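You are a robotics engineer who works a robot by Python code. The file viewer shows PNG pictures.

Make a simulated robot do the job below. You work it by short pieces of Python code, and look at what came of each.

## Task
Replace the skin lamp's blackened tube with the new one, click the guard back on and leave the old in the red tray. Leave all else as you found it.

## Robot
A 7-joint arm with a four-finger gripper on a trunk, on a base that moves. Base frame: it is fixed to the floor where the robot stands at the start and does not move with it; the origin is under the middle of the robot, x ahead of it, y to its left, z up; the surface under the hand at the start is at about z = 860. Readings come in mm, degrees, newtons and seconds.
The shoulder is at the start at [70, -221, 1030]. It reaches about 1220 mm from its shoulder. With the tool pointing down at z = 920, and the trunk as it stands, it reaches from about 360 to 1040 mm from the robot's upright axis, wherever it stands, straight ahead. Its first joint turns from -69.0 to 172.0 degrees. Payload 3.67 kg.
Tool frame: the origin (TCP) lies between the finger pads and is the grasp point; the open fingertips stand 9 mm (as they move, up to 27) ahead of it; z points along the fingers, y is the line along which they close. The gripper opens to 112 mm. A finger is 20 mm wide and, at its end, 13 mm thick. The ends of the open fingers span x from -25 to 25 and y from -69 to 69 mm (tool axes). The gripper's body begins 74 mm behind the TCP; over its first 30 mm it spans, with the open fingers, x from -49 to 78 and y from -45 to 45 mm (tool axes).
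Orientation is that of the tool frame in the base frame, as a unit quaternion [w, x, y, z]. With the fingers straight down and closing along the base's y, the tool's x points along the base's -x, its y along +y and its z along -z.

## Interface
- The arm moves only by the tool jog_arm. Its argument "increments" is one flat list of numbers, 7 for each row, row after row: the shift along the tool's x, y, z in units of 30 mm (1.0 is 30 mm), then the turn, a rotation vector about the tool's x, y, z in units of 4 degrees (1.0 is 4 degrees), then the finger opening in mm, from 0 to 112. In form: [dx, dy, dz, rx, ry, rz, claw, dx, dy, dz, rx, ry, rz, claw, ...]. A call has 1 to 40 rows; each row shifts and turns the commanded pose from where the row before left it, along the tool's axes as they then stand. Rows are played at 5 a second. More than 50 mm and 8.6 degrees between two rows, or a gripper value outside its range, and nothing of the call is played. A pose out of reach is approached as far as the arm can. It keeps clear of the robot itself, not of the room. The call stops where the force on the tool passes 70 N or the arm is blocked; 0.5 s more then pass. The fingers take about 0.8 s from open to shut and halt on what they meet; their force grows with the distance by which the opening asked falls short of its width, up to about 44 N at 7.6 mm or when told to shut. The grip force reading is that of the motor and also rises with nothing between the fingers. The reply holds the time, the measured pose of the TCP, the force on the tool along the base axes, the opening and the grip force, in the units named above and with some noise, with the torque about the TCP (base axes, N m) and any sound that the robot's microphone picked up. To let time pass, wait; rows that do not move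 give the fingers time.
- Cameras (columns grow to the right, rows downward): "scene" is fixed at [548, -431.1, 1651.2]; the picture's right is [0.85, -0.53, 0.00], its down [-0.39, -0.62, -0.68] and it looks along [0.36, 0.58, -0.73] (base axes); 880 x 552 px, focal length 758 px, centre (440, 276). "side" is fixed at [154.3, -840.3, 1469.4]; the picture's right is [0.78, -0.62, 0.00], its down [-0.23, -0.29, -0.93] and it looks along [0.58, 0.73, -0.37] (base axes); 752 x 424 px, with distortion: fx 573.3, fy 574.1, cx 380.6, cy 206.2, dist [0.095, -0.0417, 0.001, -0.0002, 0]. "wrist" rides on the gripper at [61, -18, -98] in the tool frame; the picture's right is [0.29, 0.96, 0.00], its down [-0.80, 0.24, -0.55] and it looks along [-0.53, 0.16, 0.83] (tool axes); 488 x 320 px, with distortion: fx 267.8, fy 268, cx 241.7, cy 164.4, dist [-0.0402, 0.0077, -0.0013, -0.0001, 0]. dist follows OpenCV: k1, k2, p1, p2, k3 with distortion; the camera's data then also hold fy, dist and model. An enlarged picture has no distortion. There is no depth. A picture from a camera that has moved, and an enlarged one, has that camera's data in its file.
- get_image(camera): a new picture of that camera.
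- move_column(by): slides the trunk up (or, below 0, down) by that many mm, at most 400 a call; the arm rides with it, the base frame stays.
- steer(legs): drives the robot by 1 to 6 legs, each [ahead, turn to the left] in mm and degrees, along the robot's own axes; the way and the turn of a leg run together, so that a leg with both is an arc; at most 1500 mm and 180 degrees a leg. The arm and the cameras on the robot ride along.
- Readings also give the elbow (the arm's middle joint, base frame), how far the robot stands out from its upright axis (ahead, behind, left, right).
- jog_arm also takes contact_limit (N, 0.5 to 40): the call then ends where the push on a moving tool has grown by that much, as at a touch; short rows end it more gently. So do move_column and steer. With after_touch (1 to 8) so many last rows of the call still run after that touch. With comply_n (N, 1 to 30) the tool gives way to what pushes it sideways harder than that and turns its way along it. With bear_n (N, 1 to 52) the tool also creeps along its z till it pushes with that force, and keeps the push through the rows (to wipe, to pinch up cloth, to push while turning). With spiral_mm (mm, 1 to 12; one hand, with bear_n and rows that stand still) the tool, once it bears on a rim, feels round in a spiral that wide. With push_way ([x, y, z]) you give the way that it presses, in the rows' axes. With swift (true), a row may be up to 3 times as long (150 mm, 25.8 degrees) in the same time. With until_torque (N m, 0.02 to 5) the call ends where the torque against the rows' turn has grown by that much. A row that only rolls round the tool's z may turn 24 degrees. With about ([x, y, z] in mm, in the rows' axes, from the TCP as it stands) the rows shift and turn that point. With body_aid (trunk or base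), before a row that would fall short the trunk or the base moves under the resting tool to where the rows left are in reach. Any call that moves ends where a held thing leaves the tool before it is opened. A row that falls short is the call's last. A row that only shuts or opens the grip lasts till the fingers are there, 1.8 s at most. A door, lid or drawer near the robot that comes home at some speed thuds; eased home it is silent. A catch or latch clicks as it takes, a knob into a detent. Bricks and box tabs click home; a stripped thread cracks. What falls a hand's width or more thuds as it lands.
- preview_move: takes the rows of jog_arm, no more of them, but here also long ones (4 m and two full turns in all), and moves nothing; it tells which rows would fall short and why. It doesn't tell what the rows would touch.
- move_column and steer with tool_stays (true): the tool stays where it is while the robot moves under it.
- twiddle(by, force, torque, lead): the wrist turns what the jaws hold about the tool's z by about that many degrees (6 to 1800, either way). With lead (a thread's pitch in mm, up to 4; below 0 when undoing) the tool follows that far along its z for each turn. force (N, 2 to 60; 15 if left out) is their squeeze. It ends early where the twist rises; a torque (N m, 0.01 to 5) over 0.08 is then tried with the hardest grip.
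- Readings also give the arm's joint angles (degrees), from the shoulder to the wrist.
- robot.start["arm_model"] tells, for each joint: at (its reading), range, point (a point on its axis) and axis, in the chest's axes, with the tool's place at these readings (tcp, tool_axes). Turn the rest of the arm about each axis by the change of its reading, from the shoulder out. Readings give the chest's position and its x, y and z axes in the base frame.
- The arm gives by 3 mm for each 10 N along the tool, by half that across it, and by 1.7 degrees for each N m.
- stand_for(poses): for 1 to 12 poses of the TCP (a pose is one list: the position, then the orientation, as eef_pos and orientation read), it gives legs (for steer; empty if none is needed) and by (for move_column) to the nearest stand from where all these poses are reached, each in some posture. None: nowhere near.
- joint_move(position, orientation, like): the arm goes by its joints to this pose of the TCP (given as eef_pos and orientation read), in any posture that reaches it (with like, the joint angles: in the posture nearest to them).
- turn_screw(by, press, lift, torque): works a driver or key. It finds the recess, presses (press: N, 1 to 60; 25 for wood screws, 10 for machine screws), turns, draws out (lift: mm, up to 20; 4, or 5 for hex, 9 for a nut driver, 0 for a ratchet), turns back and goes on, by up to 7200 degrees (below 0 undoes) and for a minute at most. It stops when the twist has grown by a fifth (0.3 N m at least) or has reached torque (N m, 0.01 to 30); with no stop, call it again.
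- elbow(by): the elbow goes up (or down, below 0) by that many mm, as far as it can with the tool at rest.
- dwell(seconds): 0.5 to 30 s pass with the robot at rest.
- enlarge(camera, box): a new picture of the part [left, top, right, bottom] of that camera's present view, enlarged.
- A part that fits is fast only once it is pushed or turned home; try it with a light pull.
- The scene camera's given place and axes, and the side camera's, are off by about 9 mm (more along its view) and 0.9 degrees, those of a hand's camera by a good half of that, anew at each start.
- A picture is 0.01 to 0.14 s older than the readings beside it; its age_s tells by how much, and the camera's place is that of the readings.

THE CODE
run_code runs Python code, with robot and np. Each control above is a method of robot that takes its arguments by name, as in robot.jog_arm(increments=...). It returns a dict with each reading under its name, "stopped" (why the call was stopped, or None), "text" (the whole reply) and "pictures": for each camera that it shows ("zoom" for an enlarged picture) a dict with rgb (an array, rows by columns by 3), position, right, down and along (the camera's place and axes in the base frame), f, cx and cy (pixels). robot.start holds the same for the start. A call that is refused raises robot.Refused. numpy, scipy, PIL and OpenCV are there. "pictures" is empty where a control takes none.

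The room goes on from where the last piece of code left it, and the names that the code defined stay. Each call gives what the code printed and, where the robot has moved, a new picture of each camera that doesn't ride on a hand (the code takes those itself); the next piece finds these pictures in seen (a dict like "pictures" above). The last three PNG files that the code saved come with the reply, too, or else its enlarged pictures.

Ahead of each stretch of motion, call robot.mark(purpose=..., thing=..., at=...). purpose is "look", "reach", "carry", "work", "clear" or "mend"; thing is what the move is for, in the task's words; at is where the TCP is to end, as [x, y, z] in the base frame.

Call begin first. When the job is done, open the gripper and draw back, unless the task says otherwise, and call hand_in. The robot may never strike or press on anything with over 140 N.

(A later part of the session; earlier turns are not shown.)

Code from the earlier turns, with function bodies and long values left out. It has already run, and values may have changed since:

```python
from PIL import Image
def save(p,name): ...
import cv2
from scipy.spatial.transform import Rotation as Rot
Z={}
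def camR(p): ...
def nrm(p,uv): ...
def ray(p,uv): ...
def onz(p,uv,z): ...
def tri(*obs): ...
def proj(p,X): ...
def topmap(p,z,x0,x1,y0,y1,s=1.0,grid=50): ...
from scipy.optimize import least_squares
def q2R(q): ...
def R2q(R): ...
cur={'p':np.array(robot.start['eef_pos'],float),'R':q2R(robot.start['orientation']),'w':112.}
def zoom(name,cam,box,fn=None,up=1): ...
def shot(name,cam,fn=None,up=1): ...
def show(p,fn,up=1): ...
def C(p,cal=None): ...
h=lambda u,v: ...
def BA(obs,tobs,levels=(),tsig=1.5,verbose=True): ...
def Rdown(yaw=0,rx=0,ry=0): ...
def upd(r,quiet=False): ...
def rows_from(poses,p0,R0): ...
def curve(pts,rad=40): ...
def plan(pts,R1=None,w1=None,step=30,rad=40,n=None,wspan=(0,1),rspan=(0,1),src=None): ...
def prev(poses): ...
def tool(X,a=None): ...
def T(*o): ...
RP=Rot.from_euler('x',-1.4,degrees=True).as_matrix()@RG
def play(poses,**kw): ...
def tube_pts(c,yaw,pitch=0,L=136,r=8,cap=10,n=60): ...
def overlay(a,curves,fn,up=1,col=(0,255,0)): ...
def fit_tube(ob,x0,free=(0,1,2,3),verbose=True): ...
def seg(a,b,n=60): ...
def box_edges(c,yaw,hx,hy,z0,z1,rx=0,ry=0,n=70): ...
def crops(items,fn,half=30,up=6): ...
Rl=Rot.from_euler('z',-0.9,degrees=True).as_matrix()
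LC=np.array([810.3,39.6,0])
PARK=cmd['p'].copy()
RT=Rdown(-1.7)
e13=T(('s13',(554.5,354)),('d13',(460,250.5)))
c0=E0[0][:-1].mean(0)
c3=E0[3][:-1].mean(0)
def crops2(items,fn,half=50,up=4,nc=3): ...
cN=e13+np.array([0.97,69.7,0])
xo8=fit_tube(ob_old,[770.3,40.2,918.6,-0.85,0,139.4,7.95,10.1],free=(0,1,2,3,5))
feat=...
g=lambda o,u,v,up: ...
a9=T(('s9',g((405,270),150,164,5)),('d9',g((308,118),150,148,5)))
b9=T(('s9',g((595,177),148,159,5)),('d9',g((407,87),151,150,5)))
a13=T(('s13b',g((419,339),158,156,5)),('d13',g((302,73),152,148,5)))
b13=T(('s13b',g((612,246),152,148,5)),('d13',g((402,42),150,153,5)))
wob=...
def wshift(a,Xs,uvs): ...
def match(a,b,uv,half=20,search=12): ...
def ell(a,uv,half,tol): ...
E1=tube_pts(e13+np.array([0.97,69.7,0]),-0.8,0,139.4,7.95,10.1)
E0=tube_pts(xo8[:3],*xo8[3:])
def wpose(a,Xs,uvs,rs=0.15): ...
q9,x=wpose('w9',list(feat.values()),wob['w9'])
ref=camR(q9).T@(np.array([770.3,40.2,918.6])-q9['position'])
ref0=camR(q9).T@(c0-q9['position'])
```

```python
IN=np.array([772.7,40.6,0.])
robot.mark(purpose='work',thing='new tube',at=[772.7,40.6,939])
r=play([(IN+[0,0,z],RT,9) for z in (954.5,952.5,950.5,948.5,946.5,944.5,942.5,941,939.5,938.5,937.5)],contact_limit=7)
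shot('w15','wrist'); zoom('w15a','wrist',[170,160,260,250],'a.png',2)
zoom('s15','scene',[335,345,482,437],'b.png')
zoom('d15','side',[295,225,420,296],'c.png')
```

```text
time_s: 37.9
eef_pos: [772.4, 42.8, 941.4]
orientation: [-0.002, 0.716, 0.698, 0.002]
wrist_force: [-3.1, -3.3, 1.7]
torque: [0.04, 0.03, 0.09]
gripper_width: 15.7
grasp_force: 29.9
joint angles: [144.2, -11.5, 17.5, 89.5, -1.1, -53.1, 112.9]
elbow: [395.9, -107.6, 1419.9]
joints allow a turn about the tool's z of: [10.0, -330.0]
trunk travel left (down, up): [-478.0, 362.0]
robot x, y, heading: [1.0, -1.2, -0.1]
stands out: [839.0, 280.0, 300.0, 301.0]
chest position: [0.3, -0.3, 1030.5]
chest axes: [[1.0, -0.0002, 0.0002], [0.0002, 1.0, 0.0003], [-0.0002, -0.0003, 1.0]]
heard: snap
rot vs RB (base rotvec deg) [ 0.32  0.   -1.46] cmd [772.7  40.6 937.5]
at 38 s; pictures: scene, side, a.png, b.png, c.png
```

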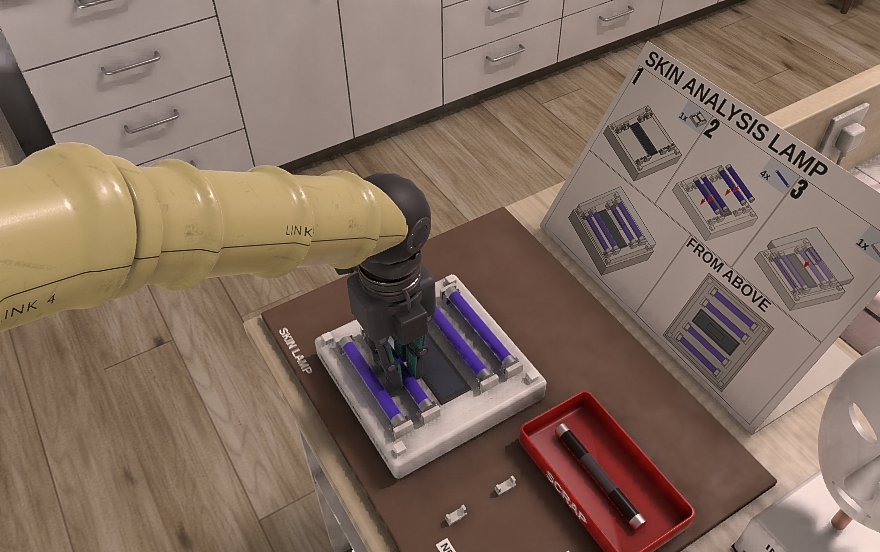

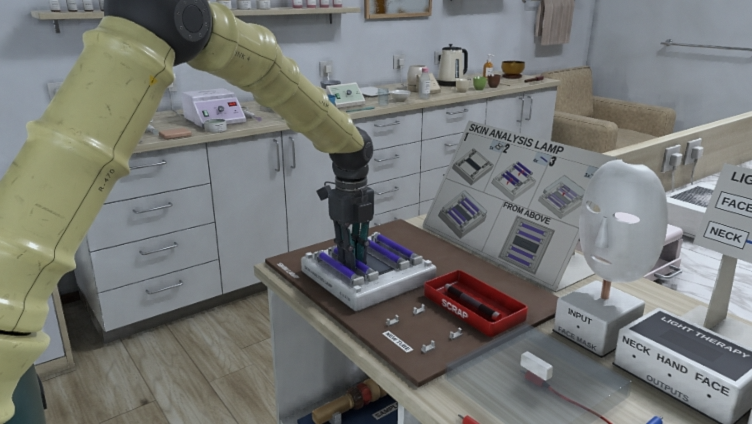

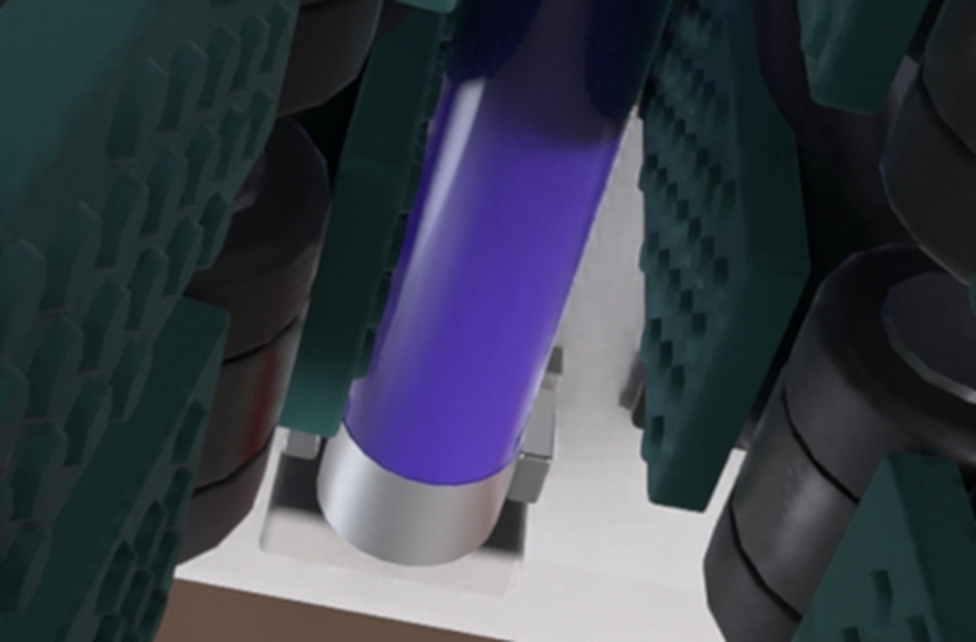

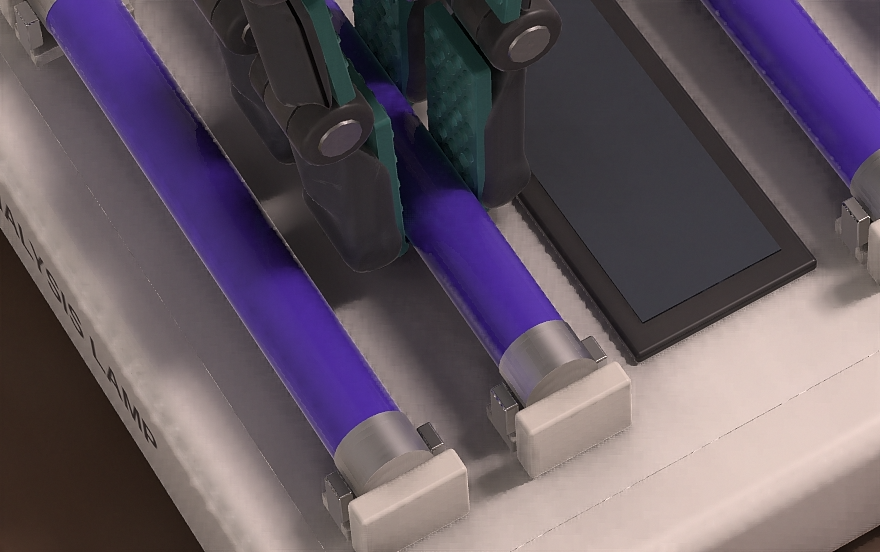

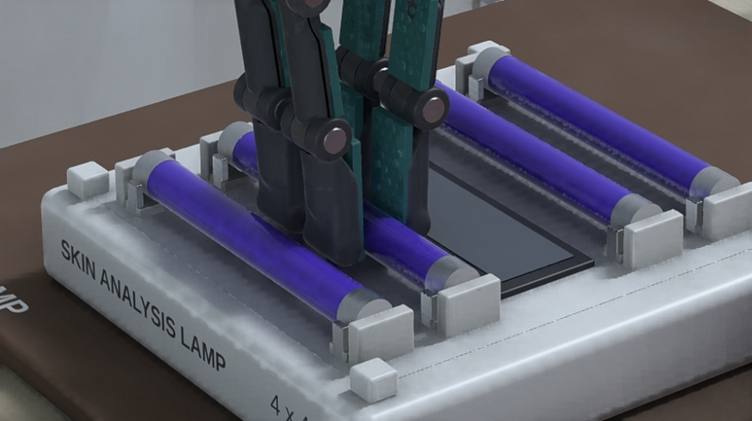

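```python
IN=np.array([772.4,40.2,0.])
r=play([(IN+[0,0,z],RT,9) for z in (936.5,935.5,935.5,935.5)])
zoom('s16','scene',[335,345,482,437]);zoom('d16','side',[295,225,420,296])
crops2([('oB',c0+[0,5,0],E0),('d9',c0+[0,5,0],E0),('d9',c3-[0,5,0],E0),('s16',c0+[0,5,0],E0),('d16',c0+[0,5,0],E0),('d16',c3-[0,5,0],E0)],'a.png')
```

```text
time_s: 38.8
eef_pos: [772.0, 42.3, 941.1]
orientation: [-0.002, 0.716, 0.698, 0.001]
wrist_force: [-5.5, -1.8, 5.9]
mean force: [-4.98, -1.27, 5.49]
torque: [0.07, 0.09, 0.12]
gripper_width: 15.7
grasp_force: 29.9
joint angles: [144.1, -11.5, 17.4, 89.5, -1.1, -53.0, 112.8]
elbow: [393.9, -107.3, 1421.8]
joints allow a turn about the tool's z of: [10.0, -330.0]
trunk travel left (down, up): [-478.0, 362.0]
robot x, y, heading: [1.0, -1.2, -0.1]
stands out: [838.0, 280.0, 300.0, 301.0]
chest position: [-1.5, 0.2, 1030.6]
chest axes: [[1.0, 0.0001, 0.0005], [-0.0001, 1.0, 0.0003], [-0.0005, -0.0003, 1.0]]
rot vs RB (base rotvec deg) [ 0.24  0.08 -1.46] cmd [772.4  40.2 935.5]
at 39 s; pictures: scene, side, a.png
```

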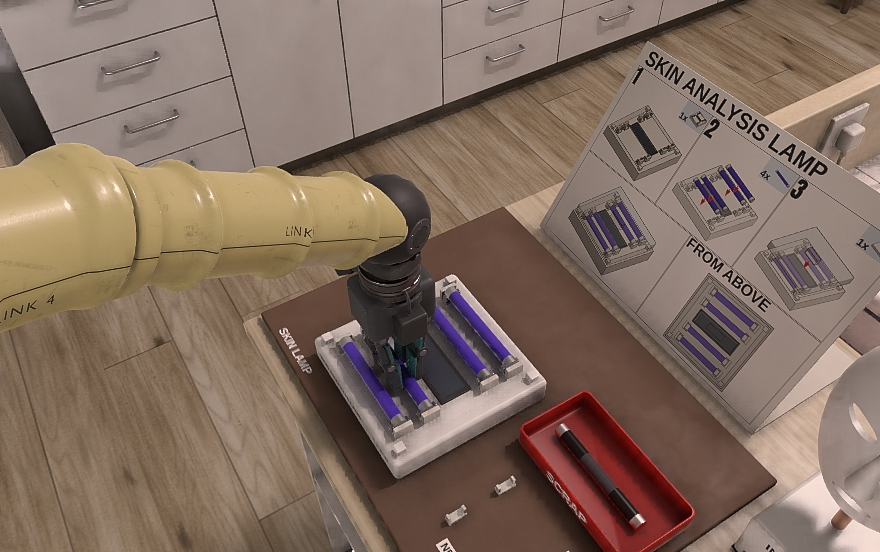

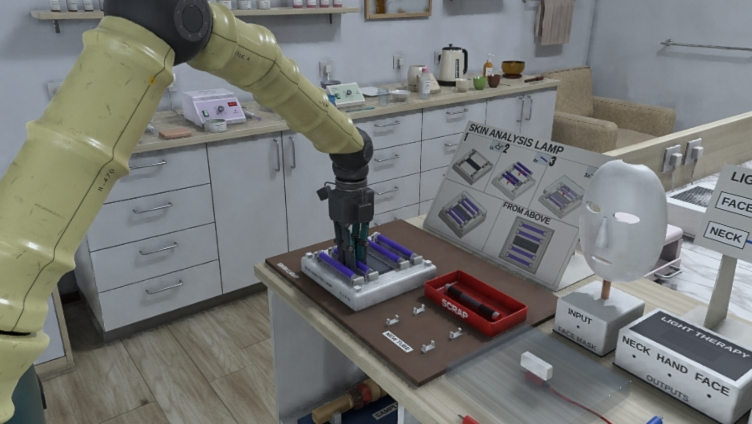

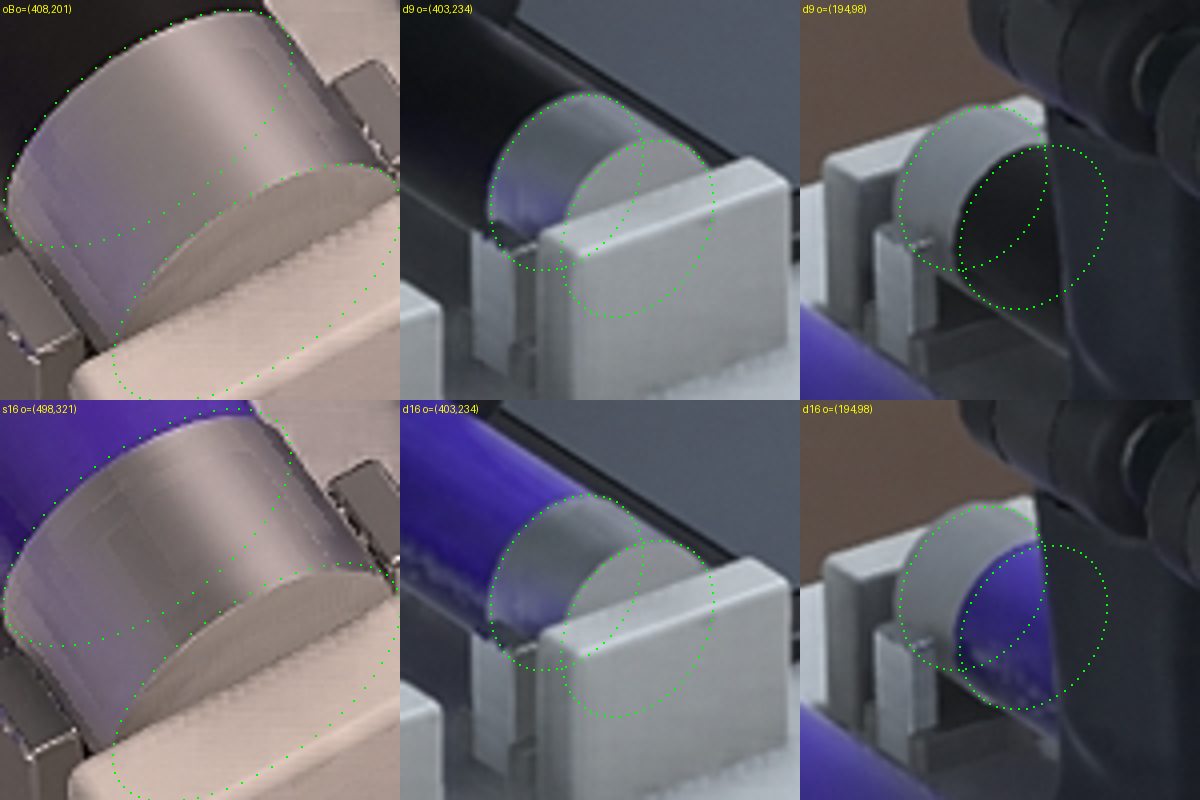

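```python
IN=np.array([772.0,40.1,0.])
r=play([(IN+[0,0,z],RT,9) for z in (938,940,940,940)])
zoom('s17','scene',[335,345,482,437]);zoom('d17','side',[295,225,420,296])
print(match('s16','s17',(545,355),25),match('d16','d17',(450,272),14),match('d16','d17',(232,138),8))
```

```text
time_s: 39.7
eef_pos: [772.0, 42.3, 941.1]
orientation: [-0.002, 0.717, 0.698, 0.001]
wrist_force: [-2.8, -2.8, -3.8]
mean force: [-2.78, -1.52, -3.37]
torque: [0.05, 0.02, 0.08]
gripper_width: 15.7
grasp_force: 30.2
joint angles: [144.2, -11.5, 17.4, 89.6, -1.1, -53.0, 112.8]
elbow: [393.4, -107.0, 1421.0]
joints allow a turn about the tool's z of: [10.0, -330.0]
trunk travel left (down, up): [-478.0, 362.0]
robot x, y, heading: [1.0, -1.2, -0.1]
stands out: [838.0, 280.0, 300.0, 301.0]
chest position: [-0.5, -0.4, 1029.5]
chest axes: [[1.0, -0.0001, -0.0002], [0.0001, 1.0, 0.0003], [0.0002, -0.0003, 1.0]]
rot vs RB (base rotvec deg) [ 0.24  0.08 -1.54] cmd [772.   40.1 940. ]
[ 0.1  -0.13] [-0.01 -0.06] [ 0.05 -0.06]
at 40 s; pictures: scene, side, 130_zoom.png, 131_zoom.png
```

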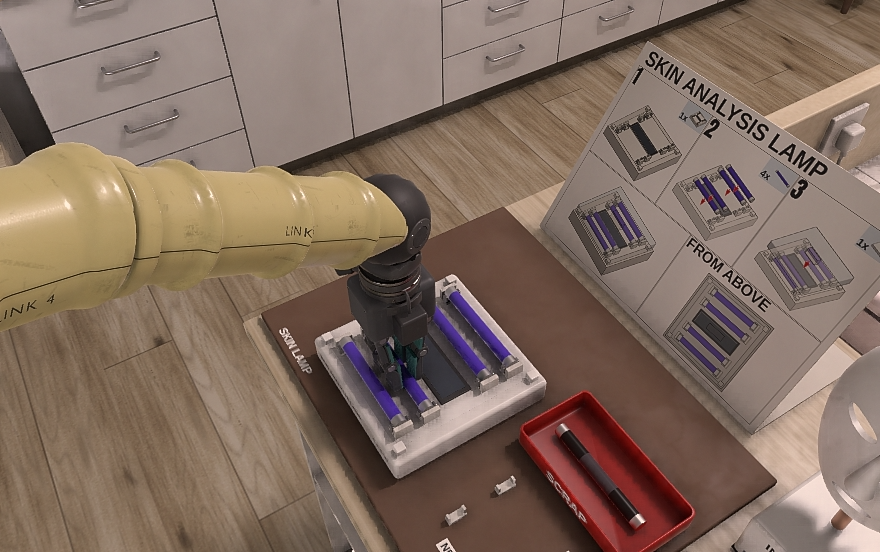

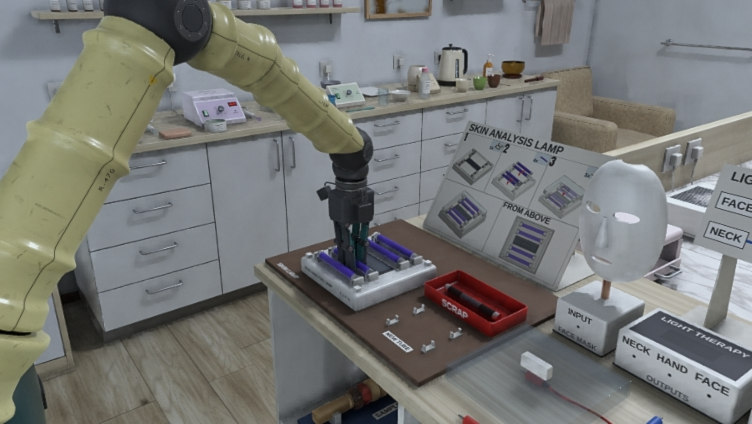

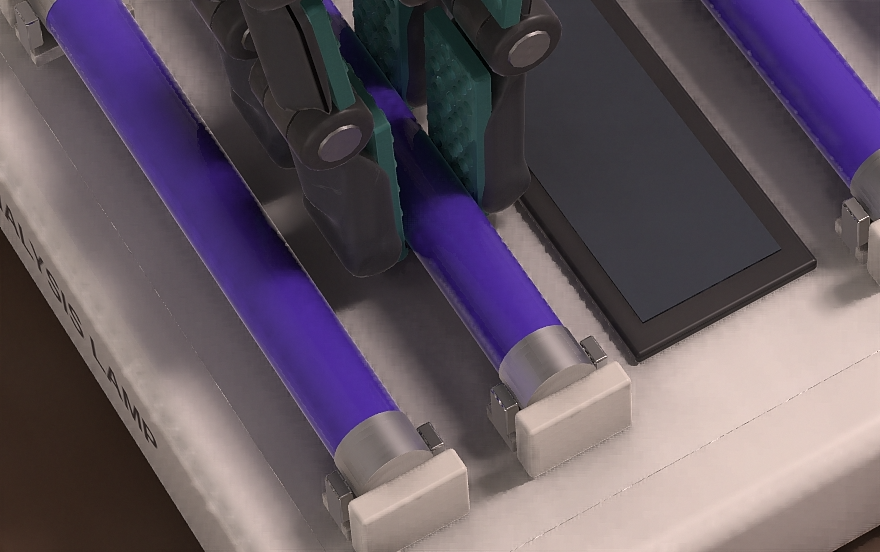

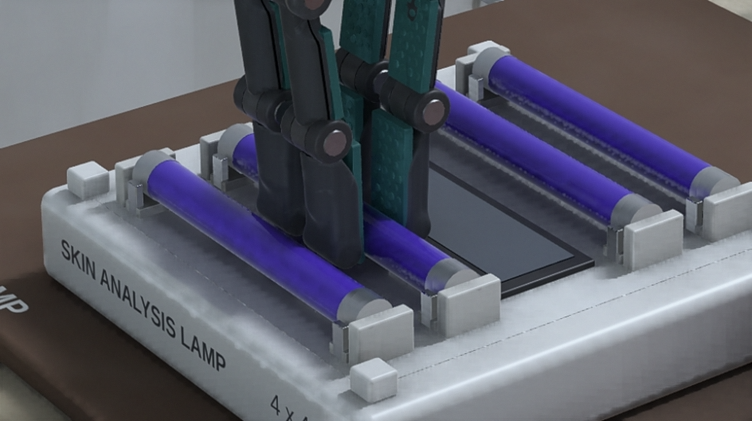

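```python
zoom('d18','side',[410,260,700,424])
im=np.vstack([Z['d6']['rgb'][200:],Z['d7']['rgb'][200:],Z['d18']['rgb'][200:]]); Image.fromarray(im).resize((im.shape[1]*3//2,im.shape[0]*3//2),Image.LANCZOS).save('a.png')
im=np.vstack([np.hstack([Z['w3a']['rgb'],Z['w4a']['rgb']]),np.hstack([Z['w6a']['rgb'],Z['w7a']['rgb']])]); Image.fromarray(im).save('b.png')
for uv in [(104,275),(567,310),(150,408),(625,405)]: print(uv,match('d6','d7',uv,12),match('d6','d18',uv,12))
print(match('w3a','w4a',(262,55),22),match('w4a','w6a',(262,55),22),match('w6a','w7a',(262,55),18))
```

```text
(104, 275) [-0.39  0.12] [-0.38  0.29]
(567, 310) [-0.71 -0.06] [-0.45 -0.37]
(150, 408) [-0.   -0.02] [3.   2.36]
(625, 405) [-0.01 -0.05] [0.05 0.12]
[-0.36 -0.55] [0.3  0.68] [-0.15 -1.18]
at 40 s; pictures: a.png, b.png
```

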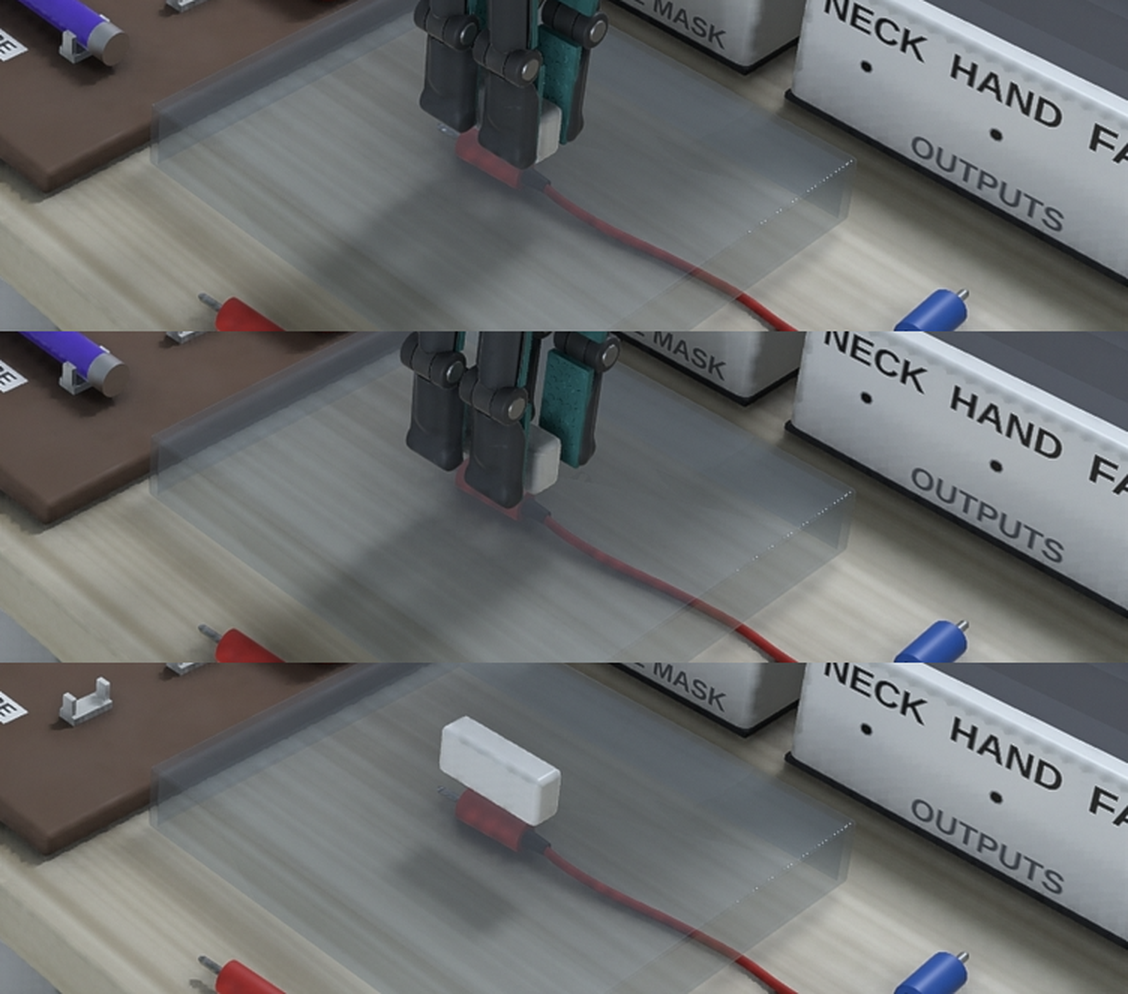

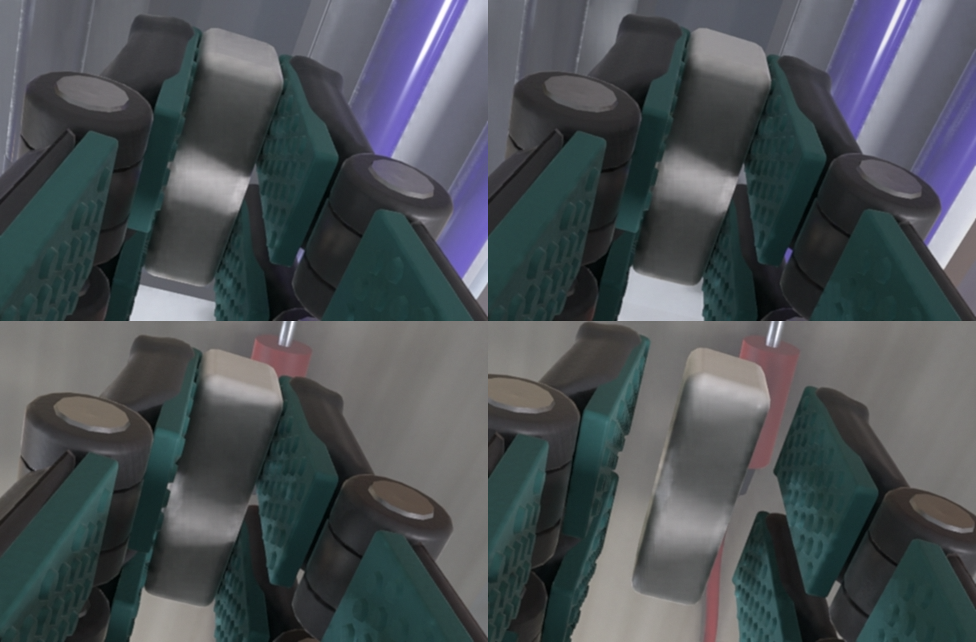

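```python
robot.mark(purpose='clear',thing='new tube',at=[771.6,40,975])
r=play([(np.array([771.6,40,939.]),RT,23),(np.array([771.6,40,939.]),RT,23)])
robot.mark(purpose='reach',thing='guard',at=list(PARK))
P=plan([(771.6,40,990),(PARK[0],PARK[1]+1,985),(PARK[0],PARK[1],934)],RP,32,step=38,rad=28,wspan=(0.15,0.6),rspan=(0.15,0.85))
P+=[(np.array([PARK[0],PARK[1],z]),RP,32) for z in (927,923)]
r=play(P)
shot('w19','wrist'); zoom('w19a','wrist',[160,60,340,200]); zoom('d19','side',[410,260,700,424],'b.png')
Image.fromarray(np.hstack([Z['w7a']['rgb'],Z['w19a']['rgb']])).save('a.png')
print(match('w7a','w19a',(240,55),25),match('w7a','w19a',(180,265),22),match('d7','d19',(340,246),14),match('d7','d19',(402,214),12))
zoom('s19','scene',[300,260,560,490],'c.png')
```

```text
time_s: 40.2
eef_pos: [771.7, 42.5, 941.6]
orientation: [-0.004, 0.715, 0.699, 0.002]
wrist_force: [-0.3, -0.3, 0.1]
torque: [-0.02, 0.0, 0.02]
gripper_width: 22.7
grasp_force: 0.2
joint angles: [144.3, -11.4, 17.4, 89.6, -1.1, -53.1, 112.8]
elbow: [396.9, -107.9, 1423.7]
joints allow a turn about the tool's z of: [10.0, -330.0]
trunk travel left (down, up): [-478.0, 362.0]
robot x, y, heading: [1.0, -1.2, -0.1]
stands out: [839.0, 280.0, 300.0, 301.0]
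chest position: [-0.6, -0.3, 1029.7]
chest axes: [[1.0, 0.0001, -0.0002], [-0.0001, 1.0, 0.0002], [0.0002, -0.0002, 1.0]]
rot vs RB (base rotvec deg) [ 0.49  0.16 -1.3 ] cmd [771.6  40.  939. ]
time_s: 44.2
eef_pos: [810.4, -395.7, 923.0]
orientation: [0.007, 0.715, 0.699, -0.007]
wrist_force: [-0.2, -1.1, 1.1]
torque: [0.0, -0.03, -0.01]
gripper_width: 29.4
grasp_force: 0.1
joint angles: [142.1, 15.8, -1.7, 88.4, -15.6, -53.2, 89.6]
elbow: [406.1, -365.2, 1401.3]
joints allow a turn about the tool's z of: [120.0, -290.0]
trunk travel left (down, up): [-478.0, 362.0]
robot x, y, heading: [1.0, -1.2, -0.1]
stands out: [866.0, 280.0, 300.0, 444.0]
chest position: [-0.3, -0.3, 1031.0]
chest axes: [[1.0, -0.0001, -0.0003], [0.0001, 1.0, 0.0004], [0.0003, -0.0004, 1.0]]
rot vs RB (base rotvec deg) [-1.13  0.   -1.3 ] cmd [ 810. -398.  923.]
[-91.64 -13.36] [1.2  2.86] [ 0.12 -1.52] [-1.84 -0.52]
at 44 s; pictures: scene, side, b.png, a.png, c.png
```

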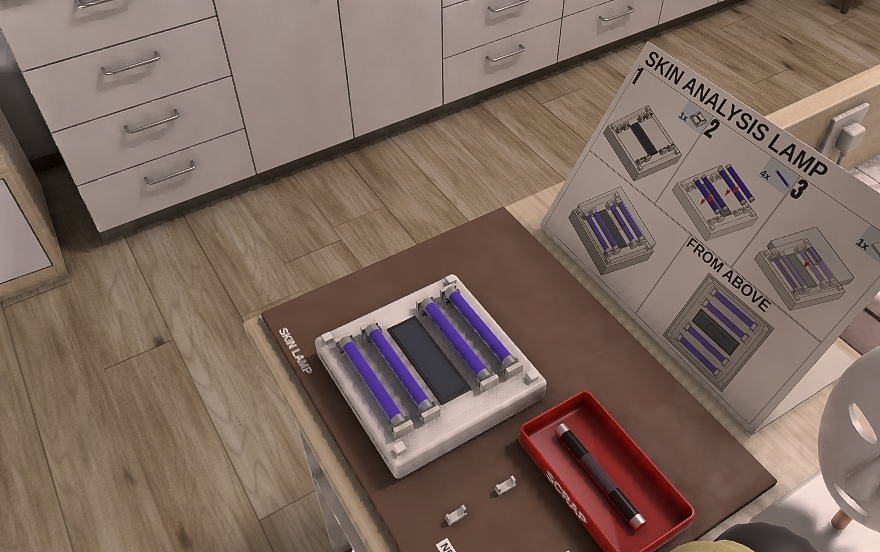

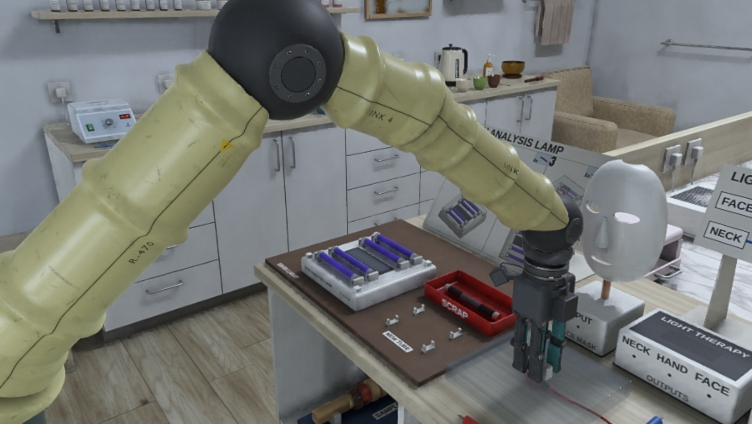

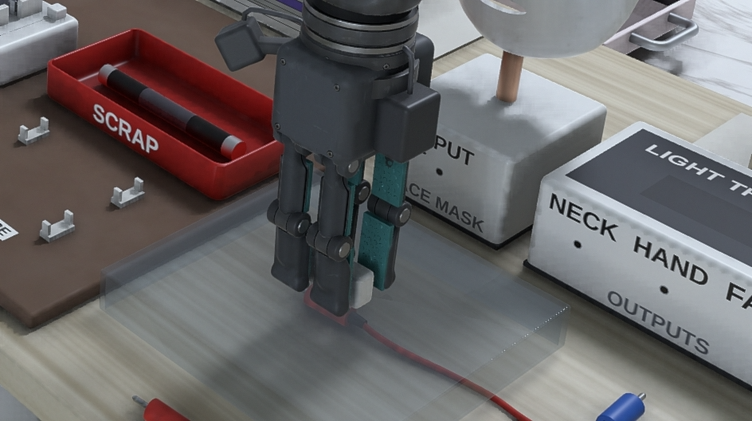

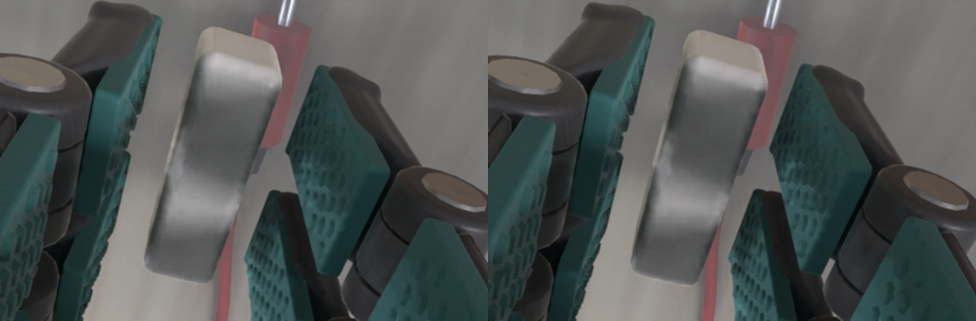

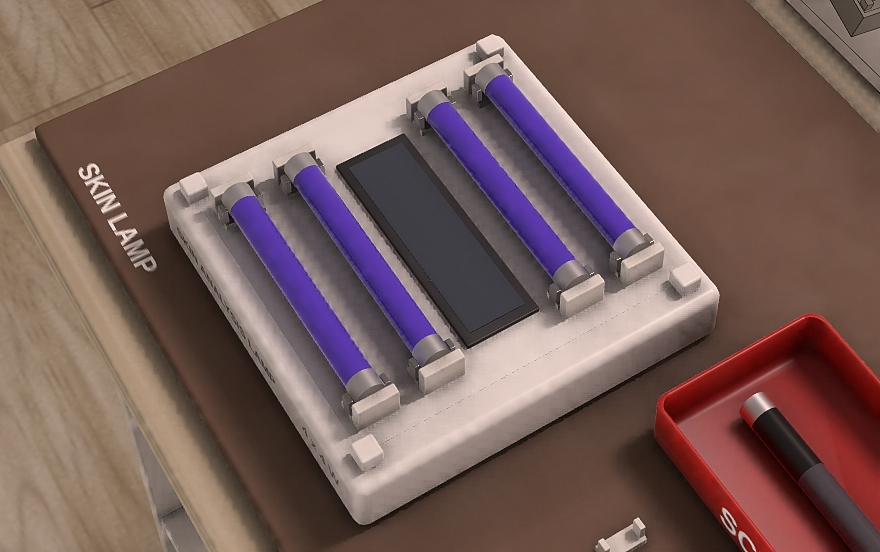

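```python
PK=PARK+[0,0.6,0]
r=play([(PK,RP,18),(PK,RP,0),(PK,RP,0)])
zoom('w20a','wrist',[160,60,340,200])
RG2=Rdown(-1.7,rx=0.4)
if 13<cur['w']<19:
    robot.mark(purpose='carry',thing='guard',at=[812,40.2,968])
    P=plan([(PK[0],PK[1],1016),(812,40.2,1016),(812,40.2,984)],RG2,0,step=34,rad=26,rspan=(0.1,0.8))
    print(np.array([p[0] for p in P]))
    r=play(P)
shot('w21','wrist'); zoom('w21a','wrist',[160,60,340,200])
zoom('s21','scene',[300,240,580,500],'a.png');zoom('d21','side',[290,215,450,320],'b.png')
Image.fromarray(np.hstack([Z['w3a']['rgb'],Z['w21a']['rgb']])).save('c.png')
```

```text
time_s: 45.4
eef_pos: [810.8, -395.4, 923.0]
orientation: [0.007, 0.715, 0.699, -0.007]
wrist_force: [-0.7, 0.4, 0.6]
mean force: [0.04, 0.19, 0.59]
torque: [-0.01, 0.0, 0.0]
gripper_width: 16.0
grasp_force: 43.8
joint angles: [142.1, 15.7, -1.7, 88.3, -15.5, -53.3, 89.5]
elbow: [406.1, -365.2, 1401.3]
joints allow a turn about the tool's z of: [120.0, -290.0]
trunk travel left (down, up): [-478.0, 362.0]
robot x, y, heading: [1.0, -1.2, -0.1]
stands out: [867.0, 280.0, 300.0, 444.0]
chest position: [-0.4, -0.4, 1031.0]
chest axes: [[1.0, 0.0, -0.0002], [0.0, 1.0, 0.0005], [0.0002, -0.0005, 1.0]]
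rot vs RB (base rotvec deg) [-1.13  0.   -1.3 ] cmd [ 810.  -397.4  922.8]
[[ 810.   -397.4   934.12]
 [ 810.   -397.4   956.75]
 [ 810.   -397.38  990.7 ]
 [ 810.08 -378.91 1015.36]
 [ 810.24 -345.   1016.  ]
 [ 810.39 -311.05 1016.  ]
 [ 810.55 -277.1  1016.  ]
 [ 810.7  -243.15 1016.  ]
 [ 810.86 -209.2  1016.  ]
 [ 811.02 -175.25 1016.  ]
 [ 811.17 -141.3  1016.  ]
 [ 811.33 -107.35 1016.  ]
 [ 811.48  -73.4  1016.  ]
 [ 811.64  -39.46 1016.  ]
 [ 811.79   -5.51 1016.  ]
 [ 811.94   28.09 1013.38]
 [ 812.     39.89  995.3 ]
 [ 812.     40.2   984.  ]]
time_s: 49.4
eef_pos: [813.4, 41.2, 986.6]
orientation: [-0.003, 0.716, 0.698, 0.001]
wrist_force: [-0.4, 0.5, -2.3]
torque: [0.03, 0.0, -0.05]
gripper_width: 16.0
grasp_force: 44.0
joint angles: [142.8, -11.4, 16.1, 81.1, -0.6, -60.2, 111.4]
elbow: [408.2, -110.0, 1415.0]
joints allow a turn about the tool's z of: [20.0, -320.0]
trunk travel left (down, up): [-478.0, 362.0]
robot x, y, heading: [1.0, -1.2, -0.1]
stands out: [877.0, 280.0, 300.0, 300.0]
chest position: [-0.3, 0.1, 1031.1]
chest axes: [[1.0, 0.0, -0.0003], [0.0, 1.0, 0.0], [0.0003, 0.0, 1.0]]
rot vs RB (base rotvec deg) [ 0.32  0.16 -1.46] cmd [812.   40.2 984. ]
at 49 s; pictures: scene, side, a.png, b.png, c.png
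```

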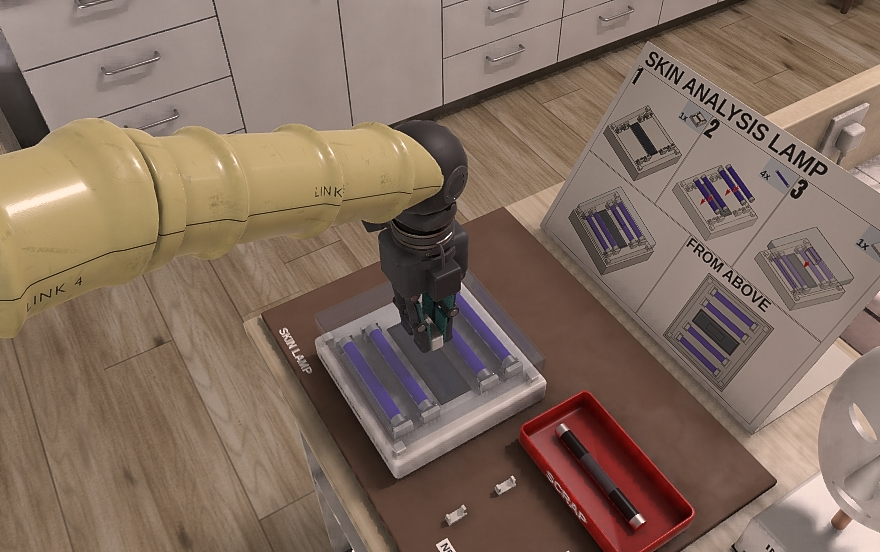

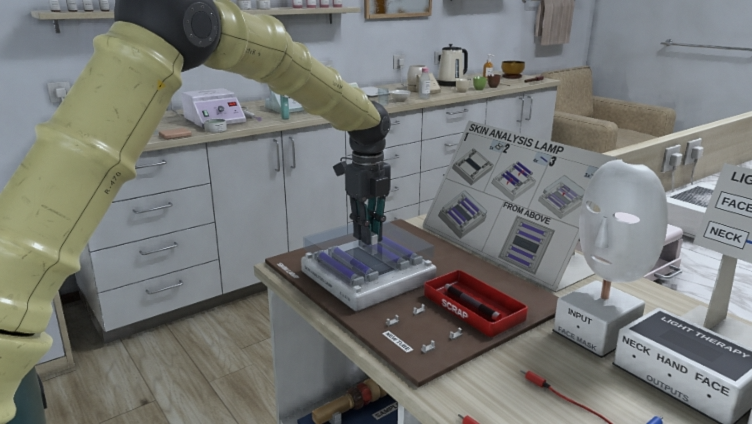

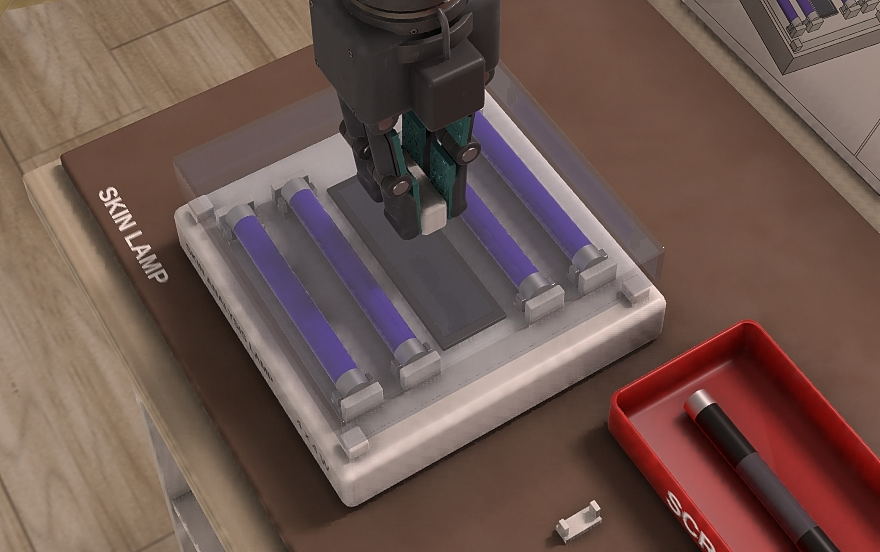

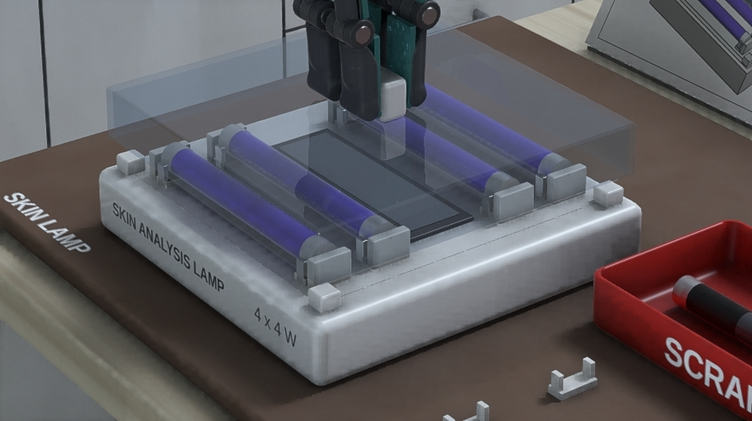

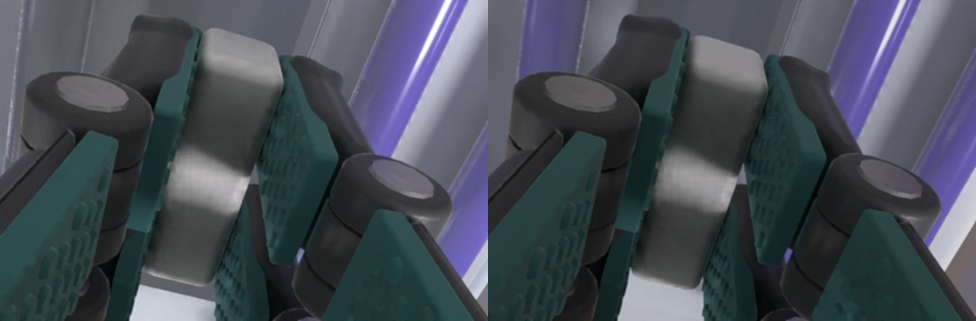

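```python
zoom('g1','scene',[270,275,417,367]);zoom('g2','scene',[440,320,587,412]);zoom('g3','scene',[340,390,487,482])
zoom('g4','side',[270,215,395,286]);zoom('g5','side',[330,230,455,301])
gc=[LC+Rl@np.array([sx*98.7,sy*98.7,935.7]) for sx,sy in [(-1,1),(1,1),(1,-1),(-1,-1)]]
dz=np.array([0,0,18.])
crops([('s1',gc[0]),('sD',gc[2]),('sC',gc[3]),('sB',gc[1]),('g1',gc[0]+dz),('g2',gc[2]+dz),('g3',gc[3]+dz),('g3',gc[3]+dz-[0,0,28.5])],'a.png',half=30,up=5)
crops([('dC',gc[0]),('dD',gc[2]),('dD',gc[3]),('dC',gc[0]-[0,0,28.5]),('g4',gc[0]+dz),('g5',gc[2]+dz),('g5',gc[3]+dz),('g4',gc[0]+dz-[0,0,28.5])],'b.png',half=25,up=6)
```

```text
at 49 s; pictures: a.png, b.png
```

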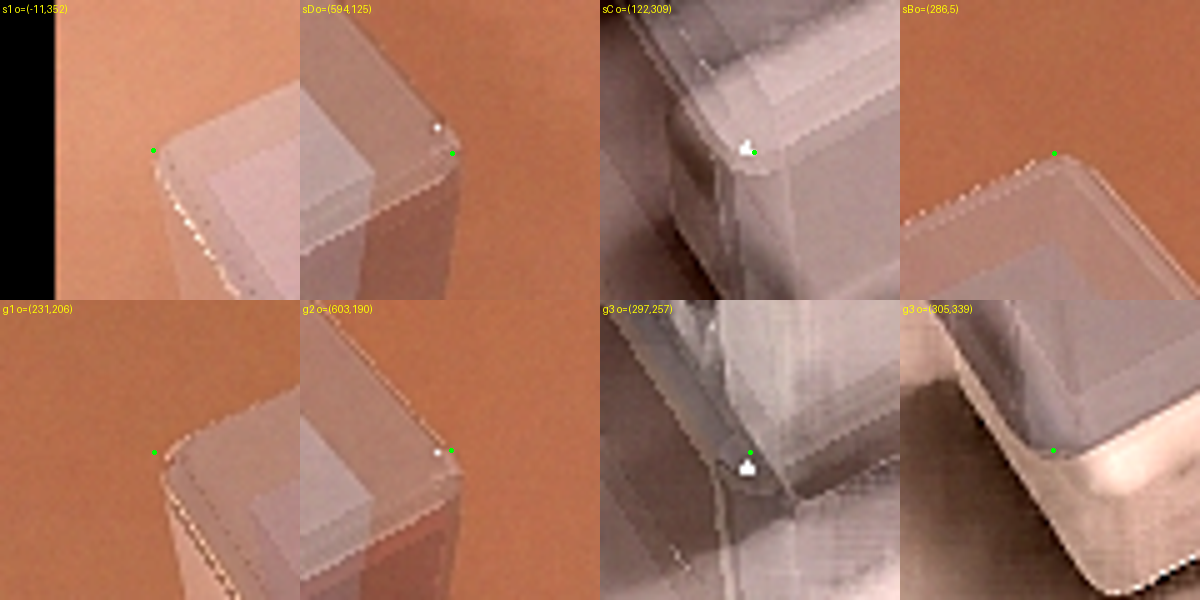

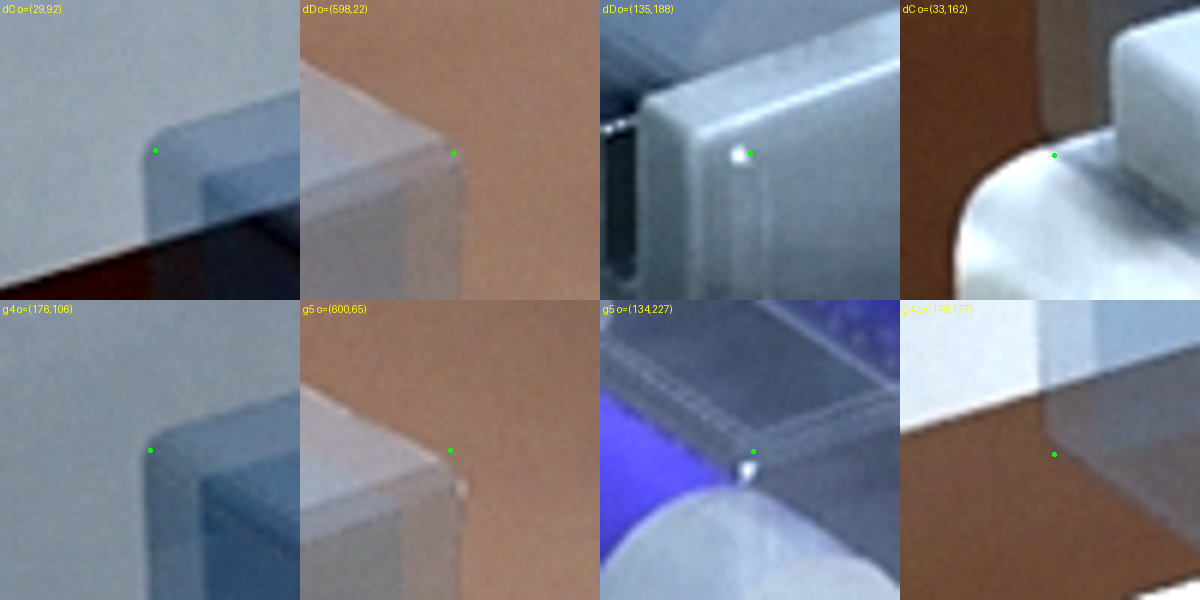

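```python
go=[('g1',0,(2.2,-0.1)),('g2',2,(0.2,5.4)),('g3',3,(1.0,4.0)),('g4',0,(0.7,0.3)),('g5',2,(0.2,3.8)),('g5',3,(1.2,2.7))]
cen=LC+[0,0,907.2]+dz
def f(x):
    R=Rot.from_rotvec(np.radians(x[3:])).as_matrix()
    return np.concatenate([proj(C(a),cen+x[:3]+R@(gc[i]+dz-cen))[0]-proj(C(a),gc[i]+dz)[0]-d for a,i,d in go])
s=least_squares(f,np.zeros(6)); print(s.x,f(s.x),np.sqrt(np.diag(np.linalg.inv(s.jac.T@s.jac)))*0.4); gx=s.x
```

```text
[ 0.13 -0.09 -0.75  0.29  0.09 -0.06] [-0.59  0.24  0.5  -0.    0.13 -0.44  0.18 -0.16  0.46  0.12 -0.69  0.45] [0.07 0.1  0.12 0.04 0.05 0.03]
at 49 s; pictures: none, as the robot has not moved
```

```python
RG3=Rot.from_euler('x',-0.25,degrees=True).as_matrix()@RG2
GI=np.array([811.8,40.4,0.])
robot.mark(purpose='work',thing='guard',at=[811.8,40.4,966])
r=play([(GI+[0,0,z],RG3,0) for z in (981.5,978.5,976,973.5,971,969,967.5,966,964.5,963,962)],contact_limit=13)
zoom('s22','scene',[300,240,580,500],'a.png');zoom('d22','side',[290,215,450,320],'b.png')
```

```text
time_s: 51.8
eef_pos: [811.6, 43.1, 969.1]
orientation: [-0.001, 0.715, 0.699, -0.001]
wrist_force: [-0.2, 0.2, 10.3]
torque: [-0.7, 0.18, -0.14]
gripper_width: 16.0
grasp_force: 43.7
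joint angles: [141.9, -11.5, 16.2, 81.8, -1.3, -58.8, 111.9]
elbow: [412.6, -109.5, 1406.7]
joints allow a turn about the tool's z of: [10.0, -320.0]
trunk travel left (down, up): [-478.0, 362.0]
robot x, y, heading: [1.0, -1.2, -0.1]
stands out: [876.0, 280.0, 300.0, 301.0]
chest position: [0.5, 0.7, 1031.7]
chest axes: [[1.0, -0.0001, 0.0005], [0.0001, 1.0, 0.0001], [-0.0005, -0.0001, 1.0]]
heard: snap
rot vs RB (base rotvec deg) [ 0.    0.16 -1.3 ] cmd [811.8  40.4 962. ]
at 52 s; pictures: scene, side, a.png, b.png
```

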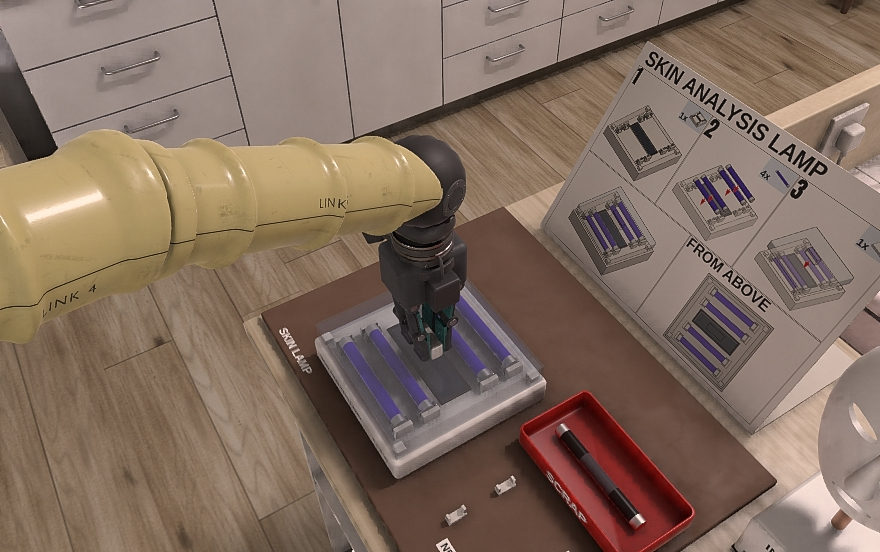

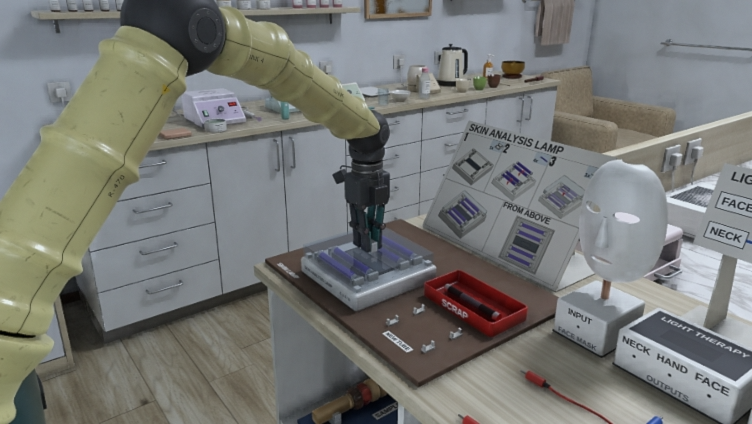

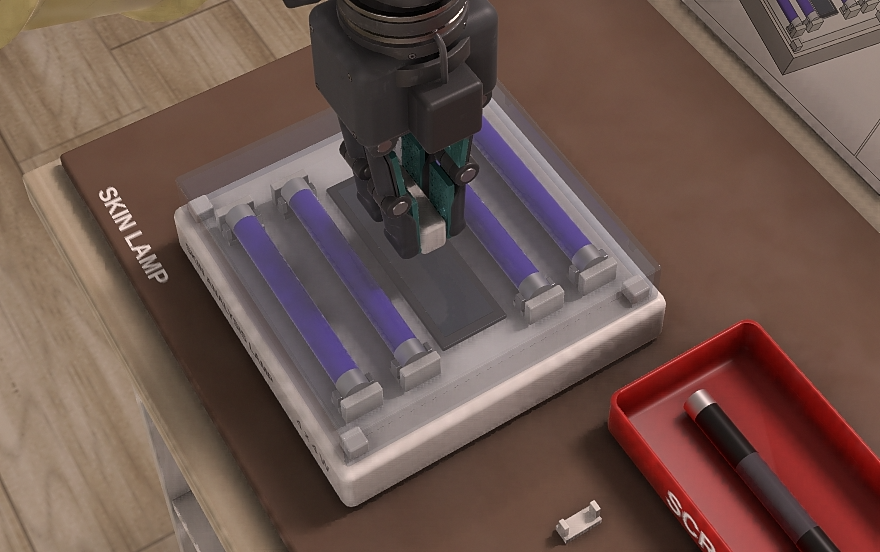

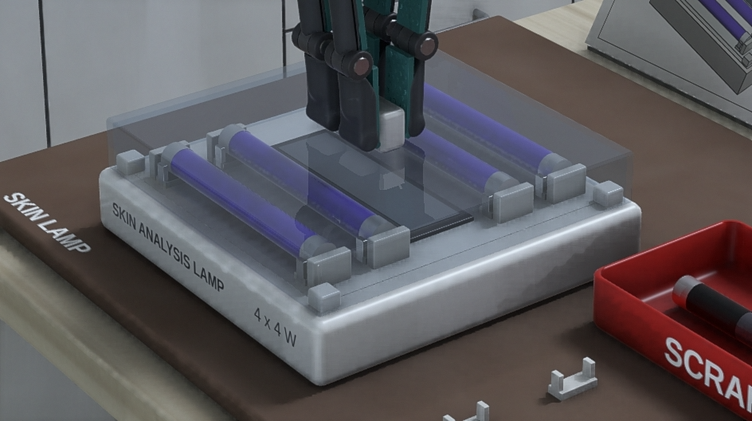

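```python
def gcheck():
    zoom('h1','scene',[340,220,520,370]);zoom('h2','scene',[440,340,587,432]);zoom('h3','scene',[370,390,517,482]);zoom('h6','scene',[400,255,547,347])
    zoom('h4','side',[295,225,420,296]);zoom('h5','side',[330,245,455,316])
    crops([('s1',gc[0]),('sD',gc[2]),('sC',gc[3]),('sB',gc[1]),('h1',gc[0]),('h2',gc[2]),('h3',gc[3]),('h6',gc[1])],'a.png',half=30,up=5)
    crops([('dC',gc[0]),('dD',gc[2]),('dD',gc[3]),('dC',gc[0]-[0,0,28.5]),('h4',gc[0]),('h5',gc[2]),('h5',gc[3]),('h4',gc[0]-[0,0,28.5])],'b.png',half=25,up=6)
gcheck()
```

```text
at 52 s; pictures: a.png, b.png
```

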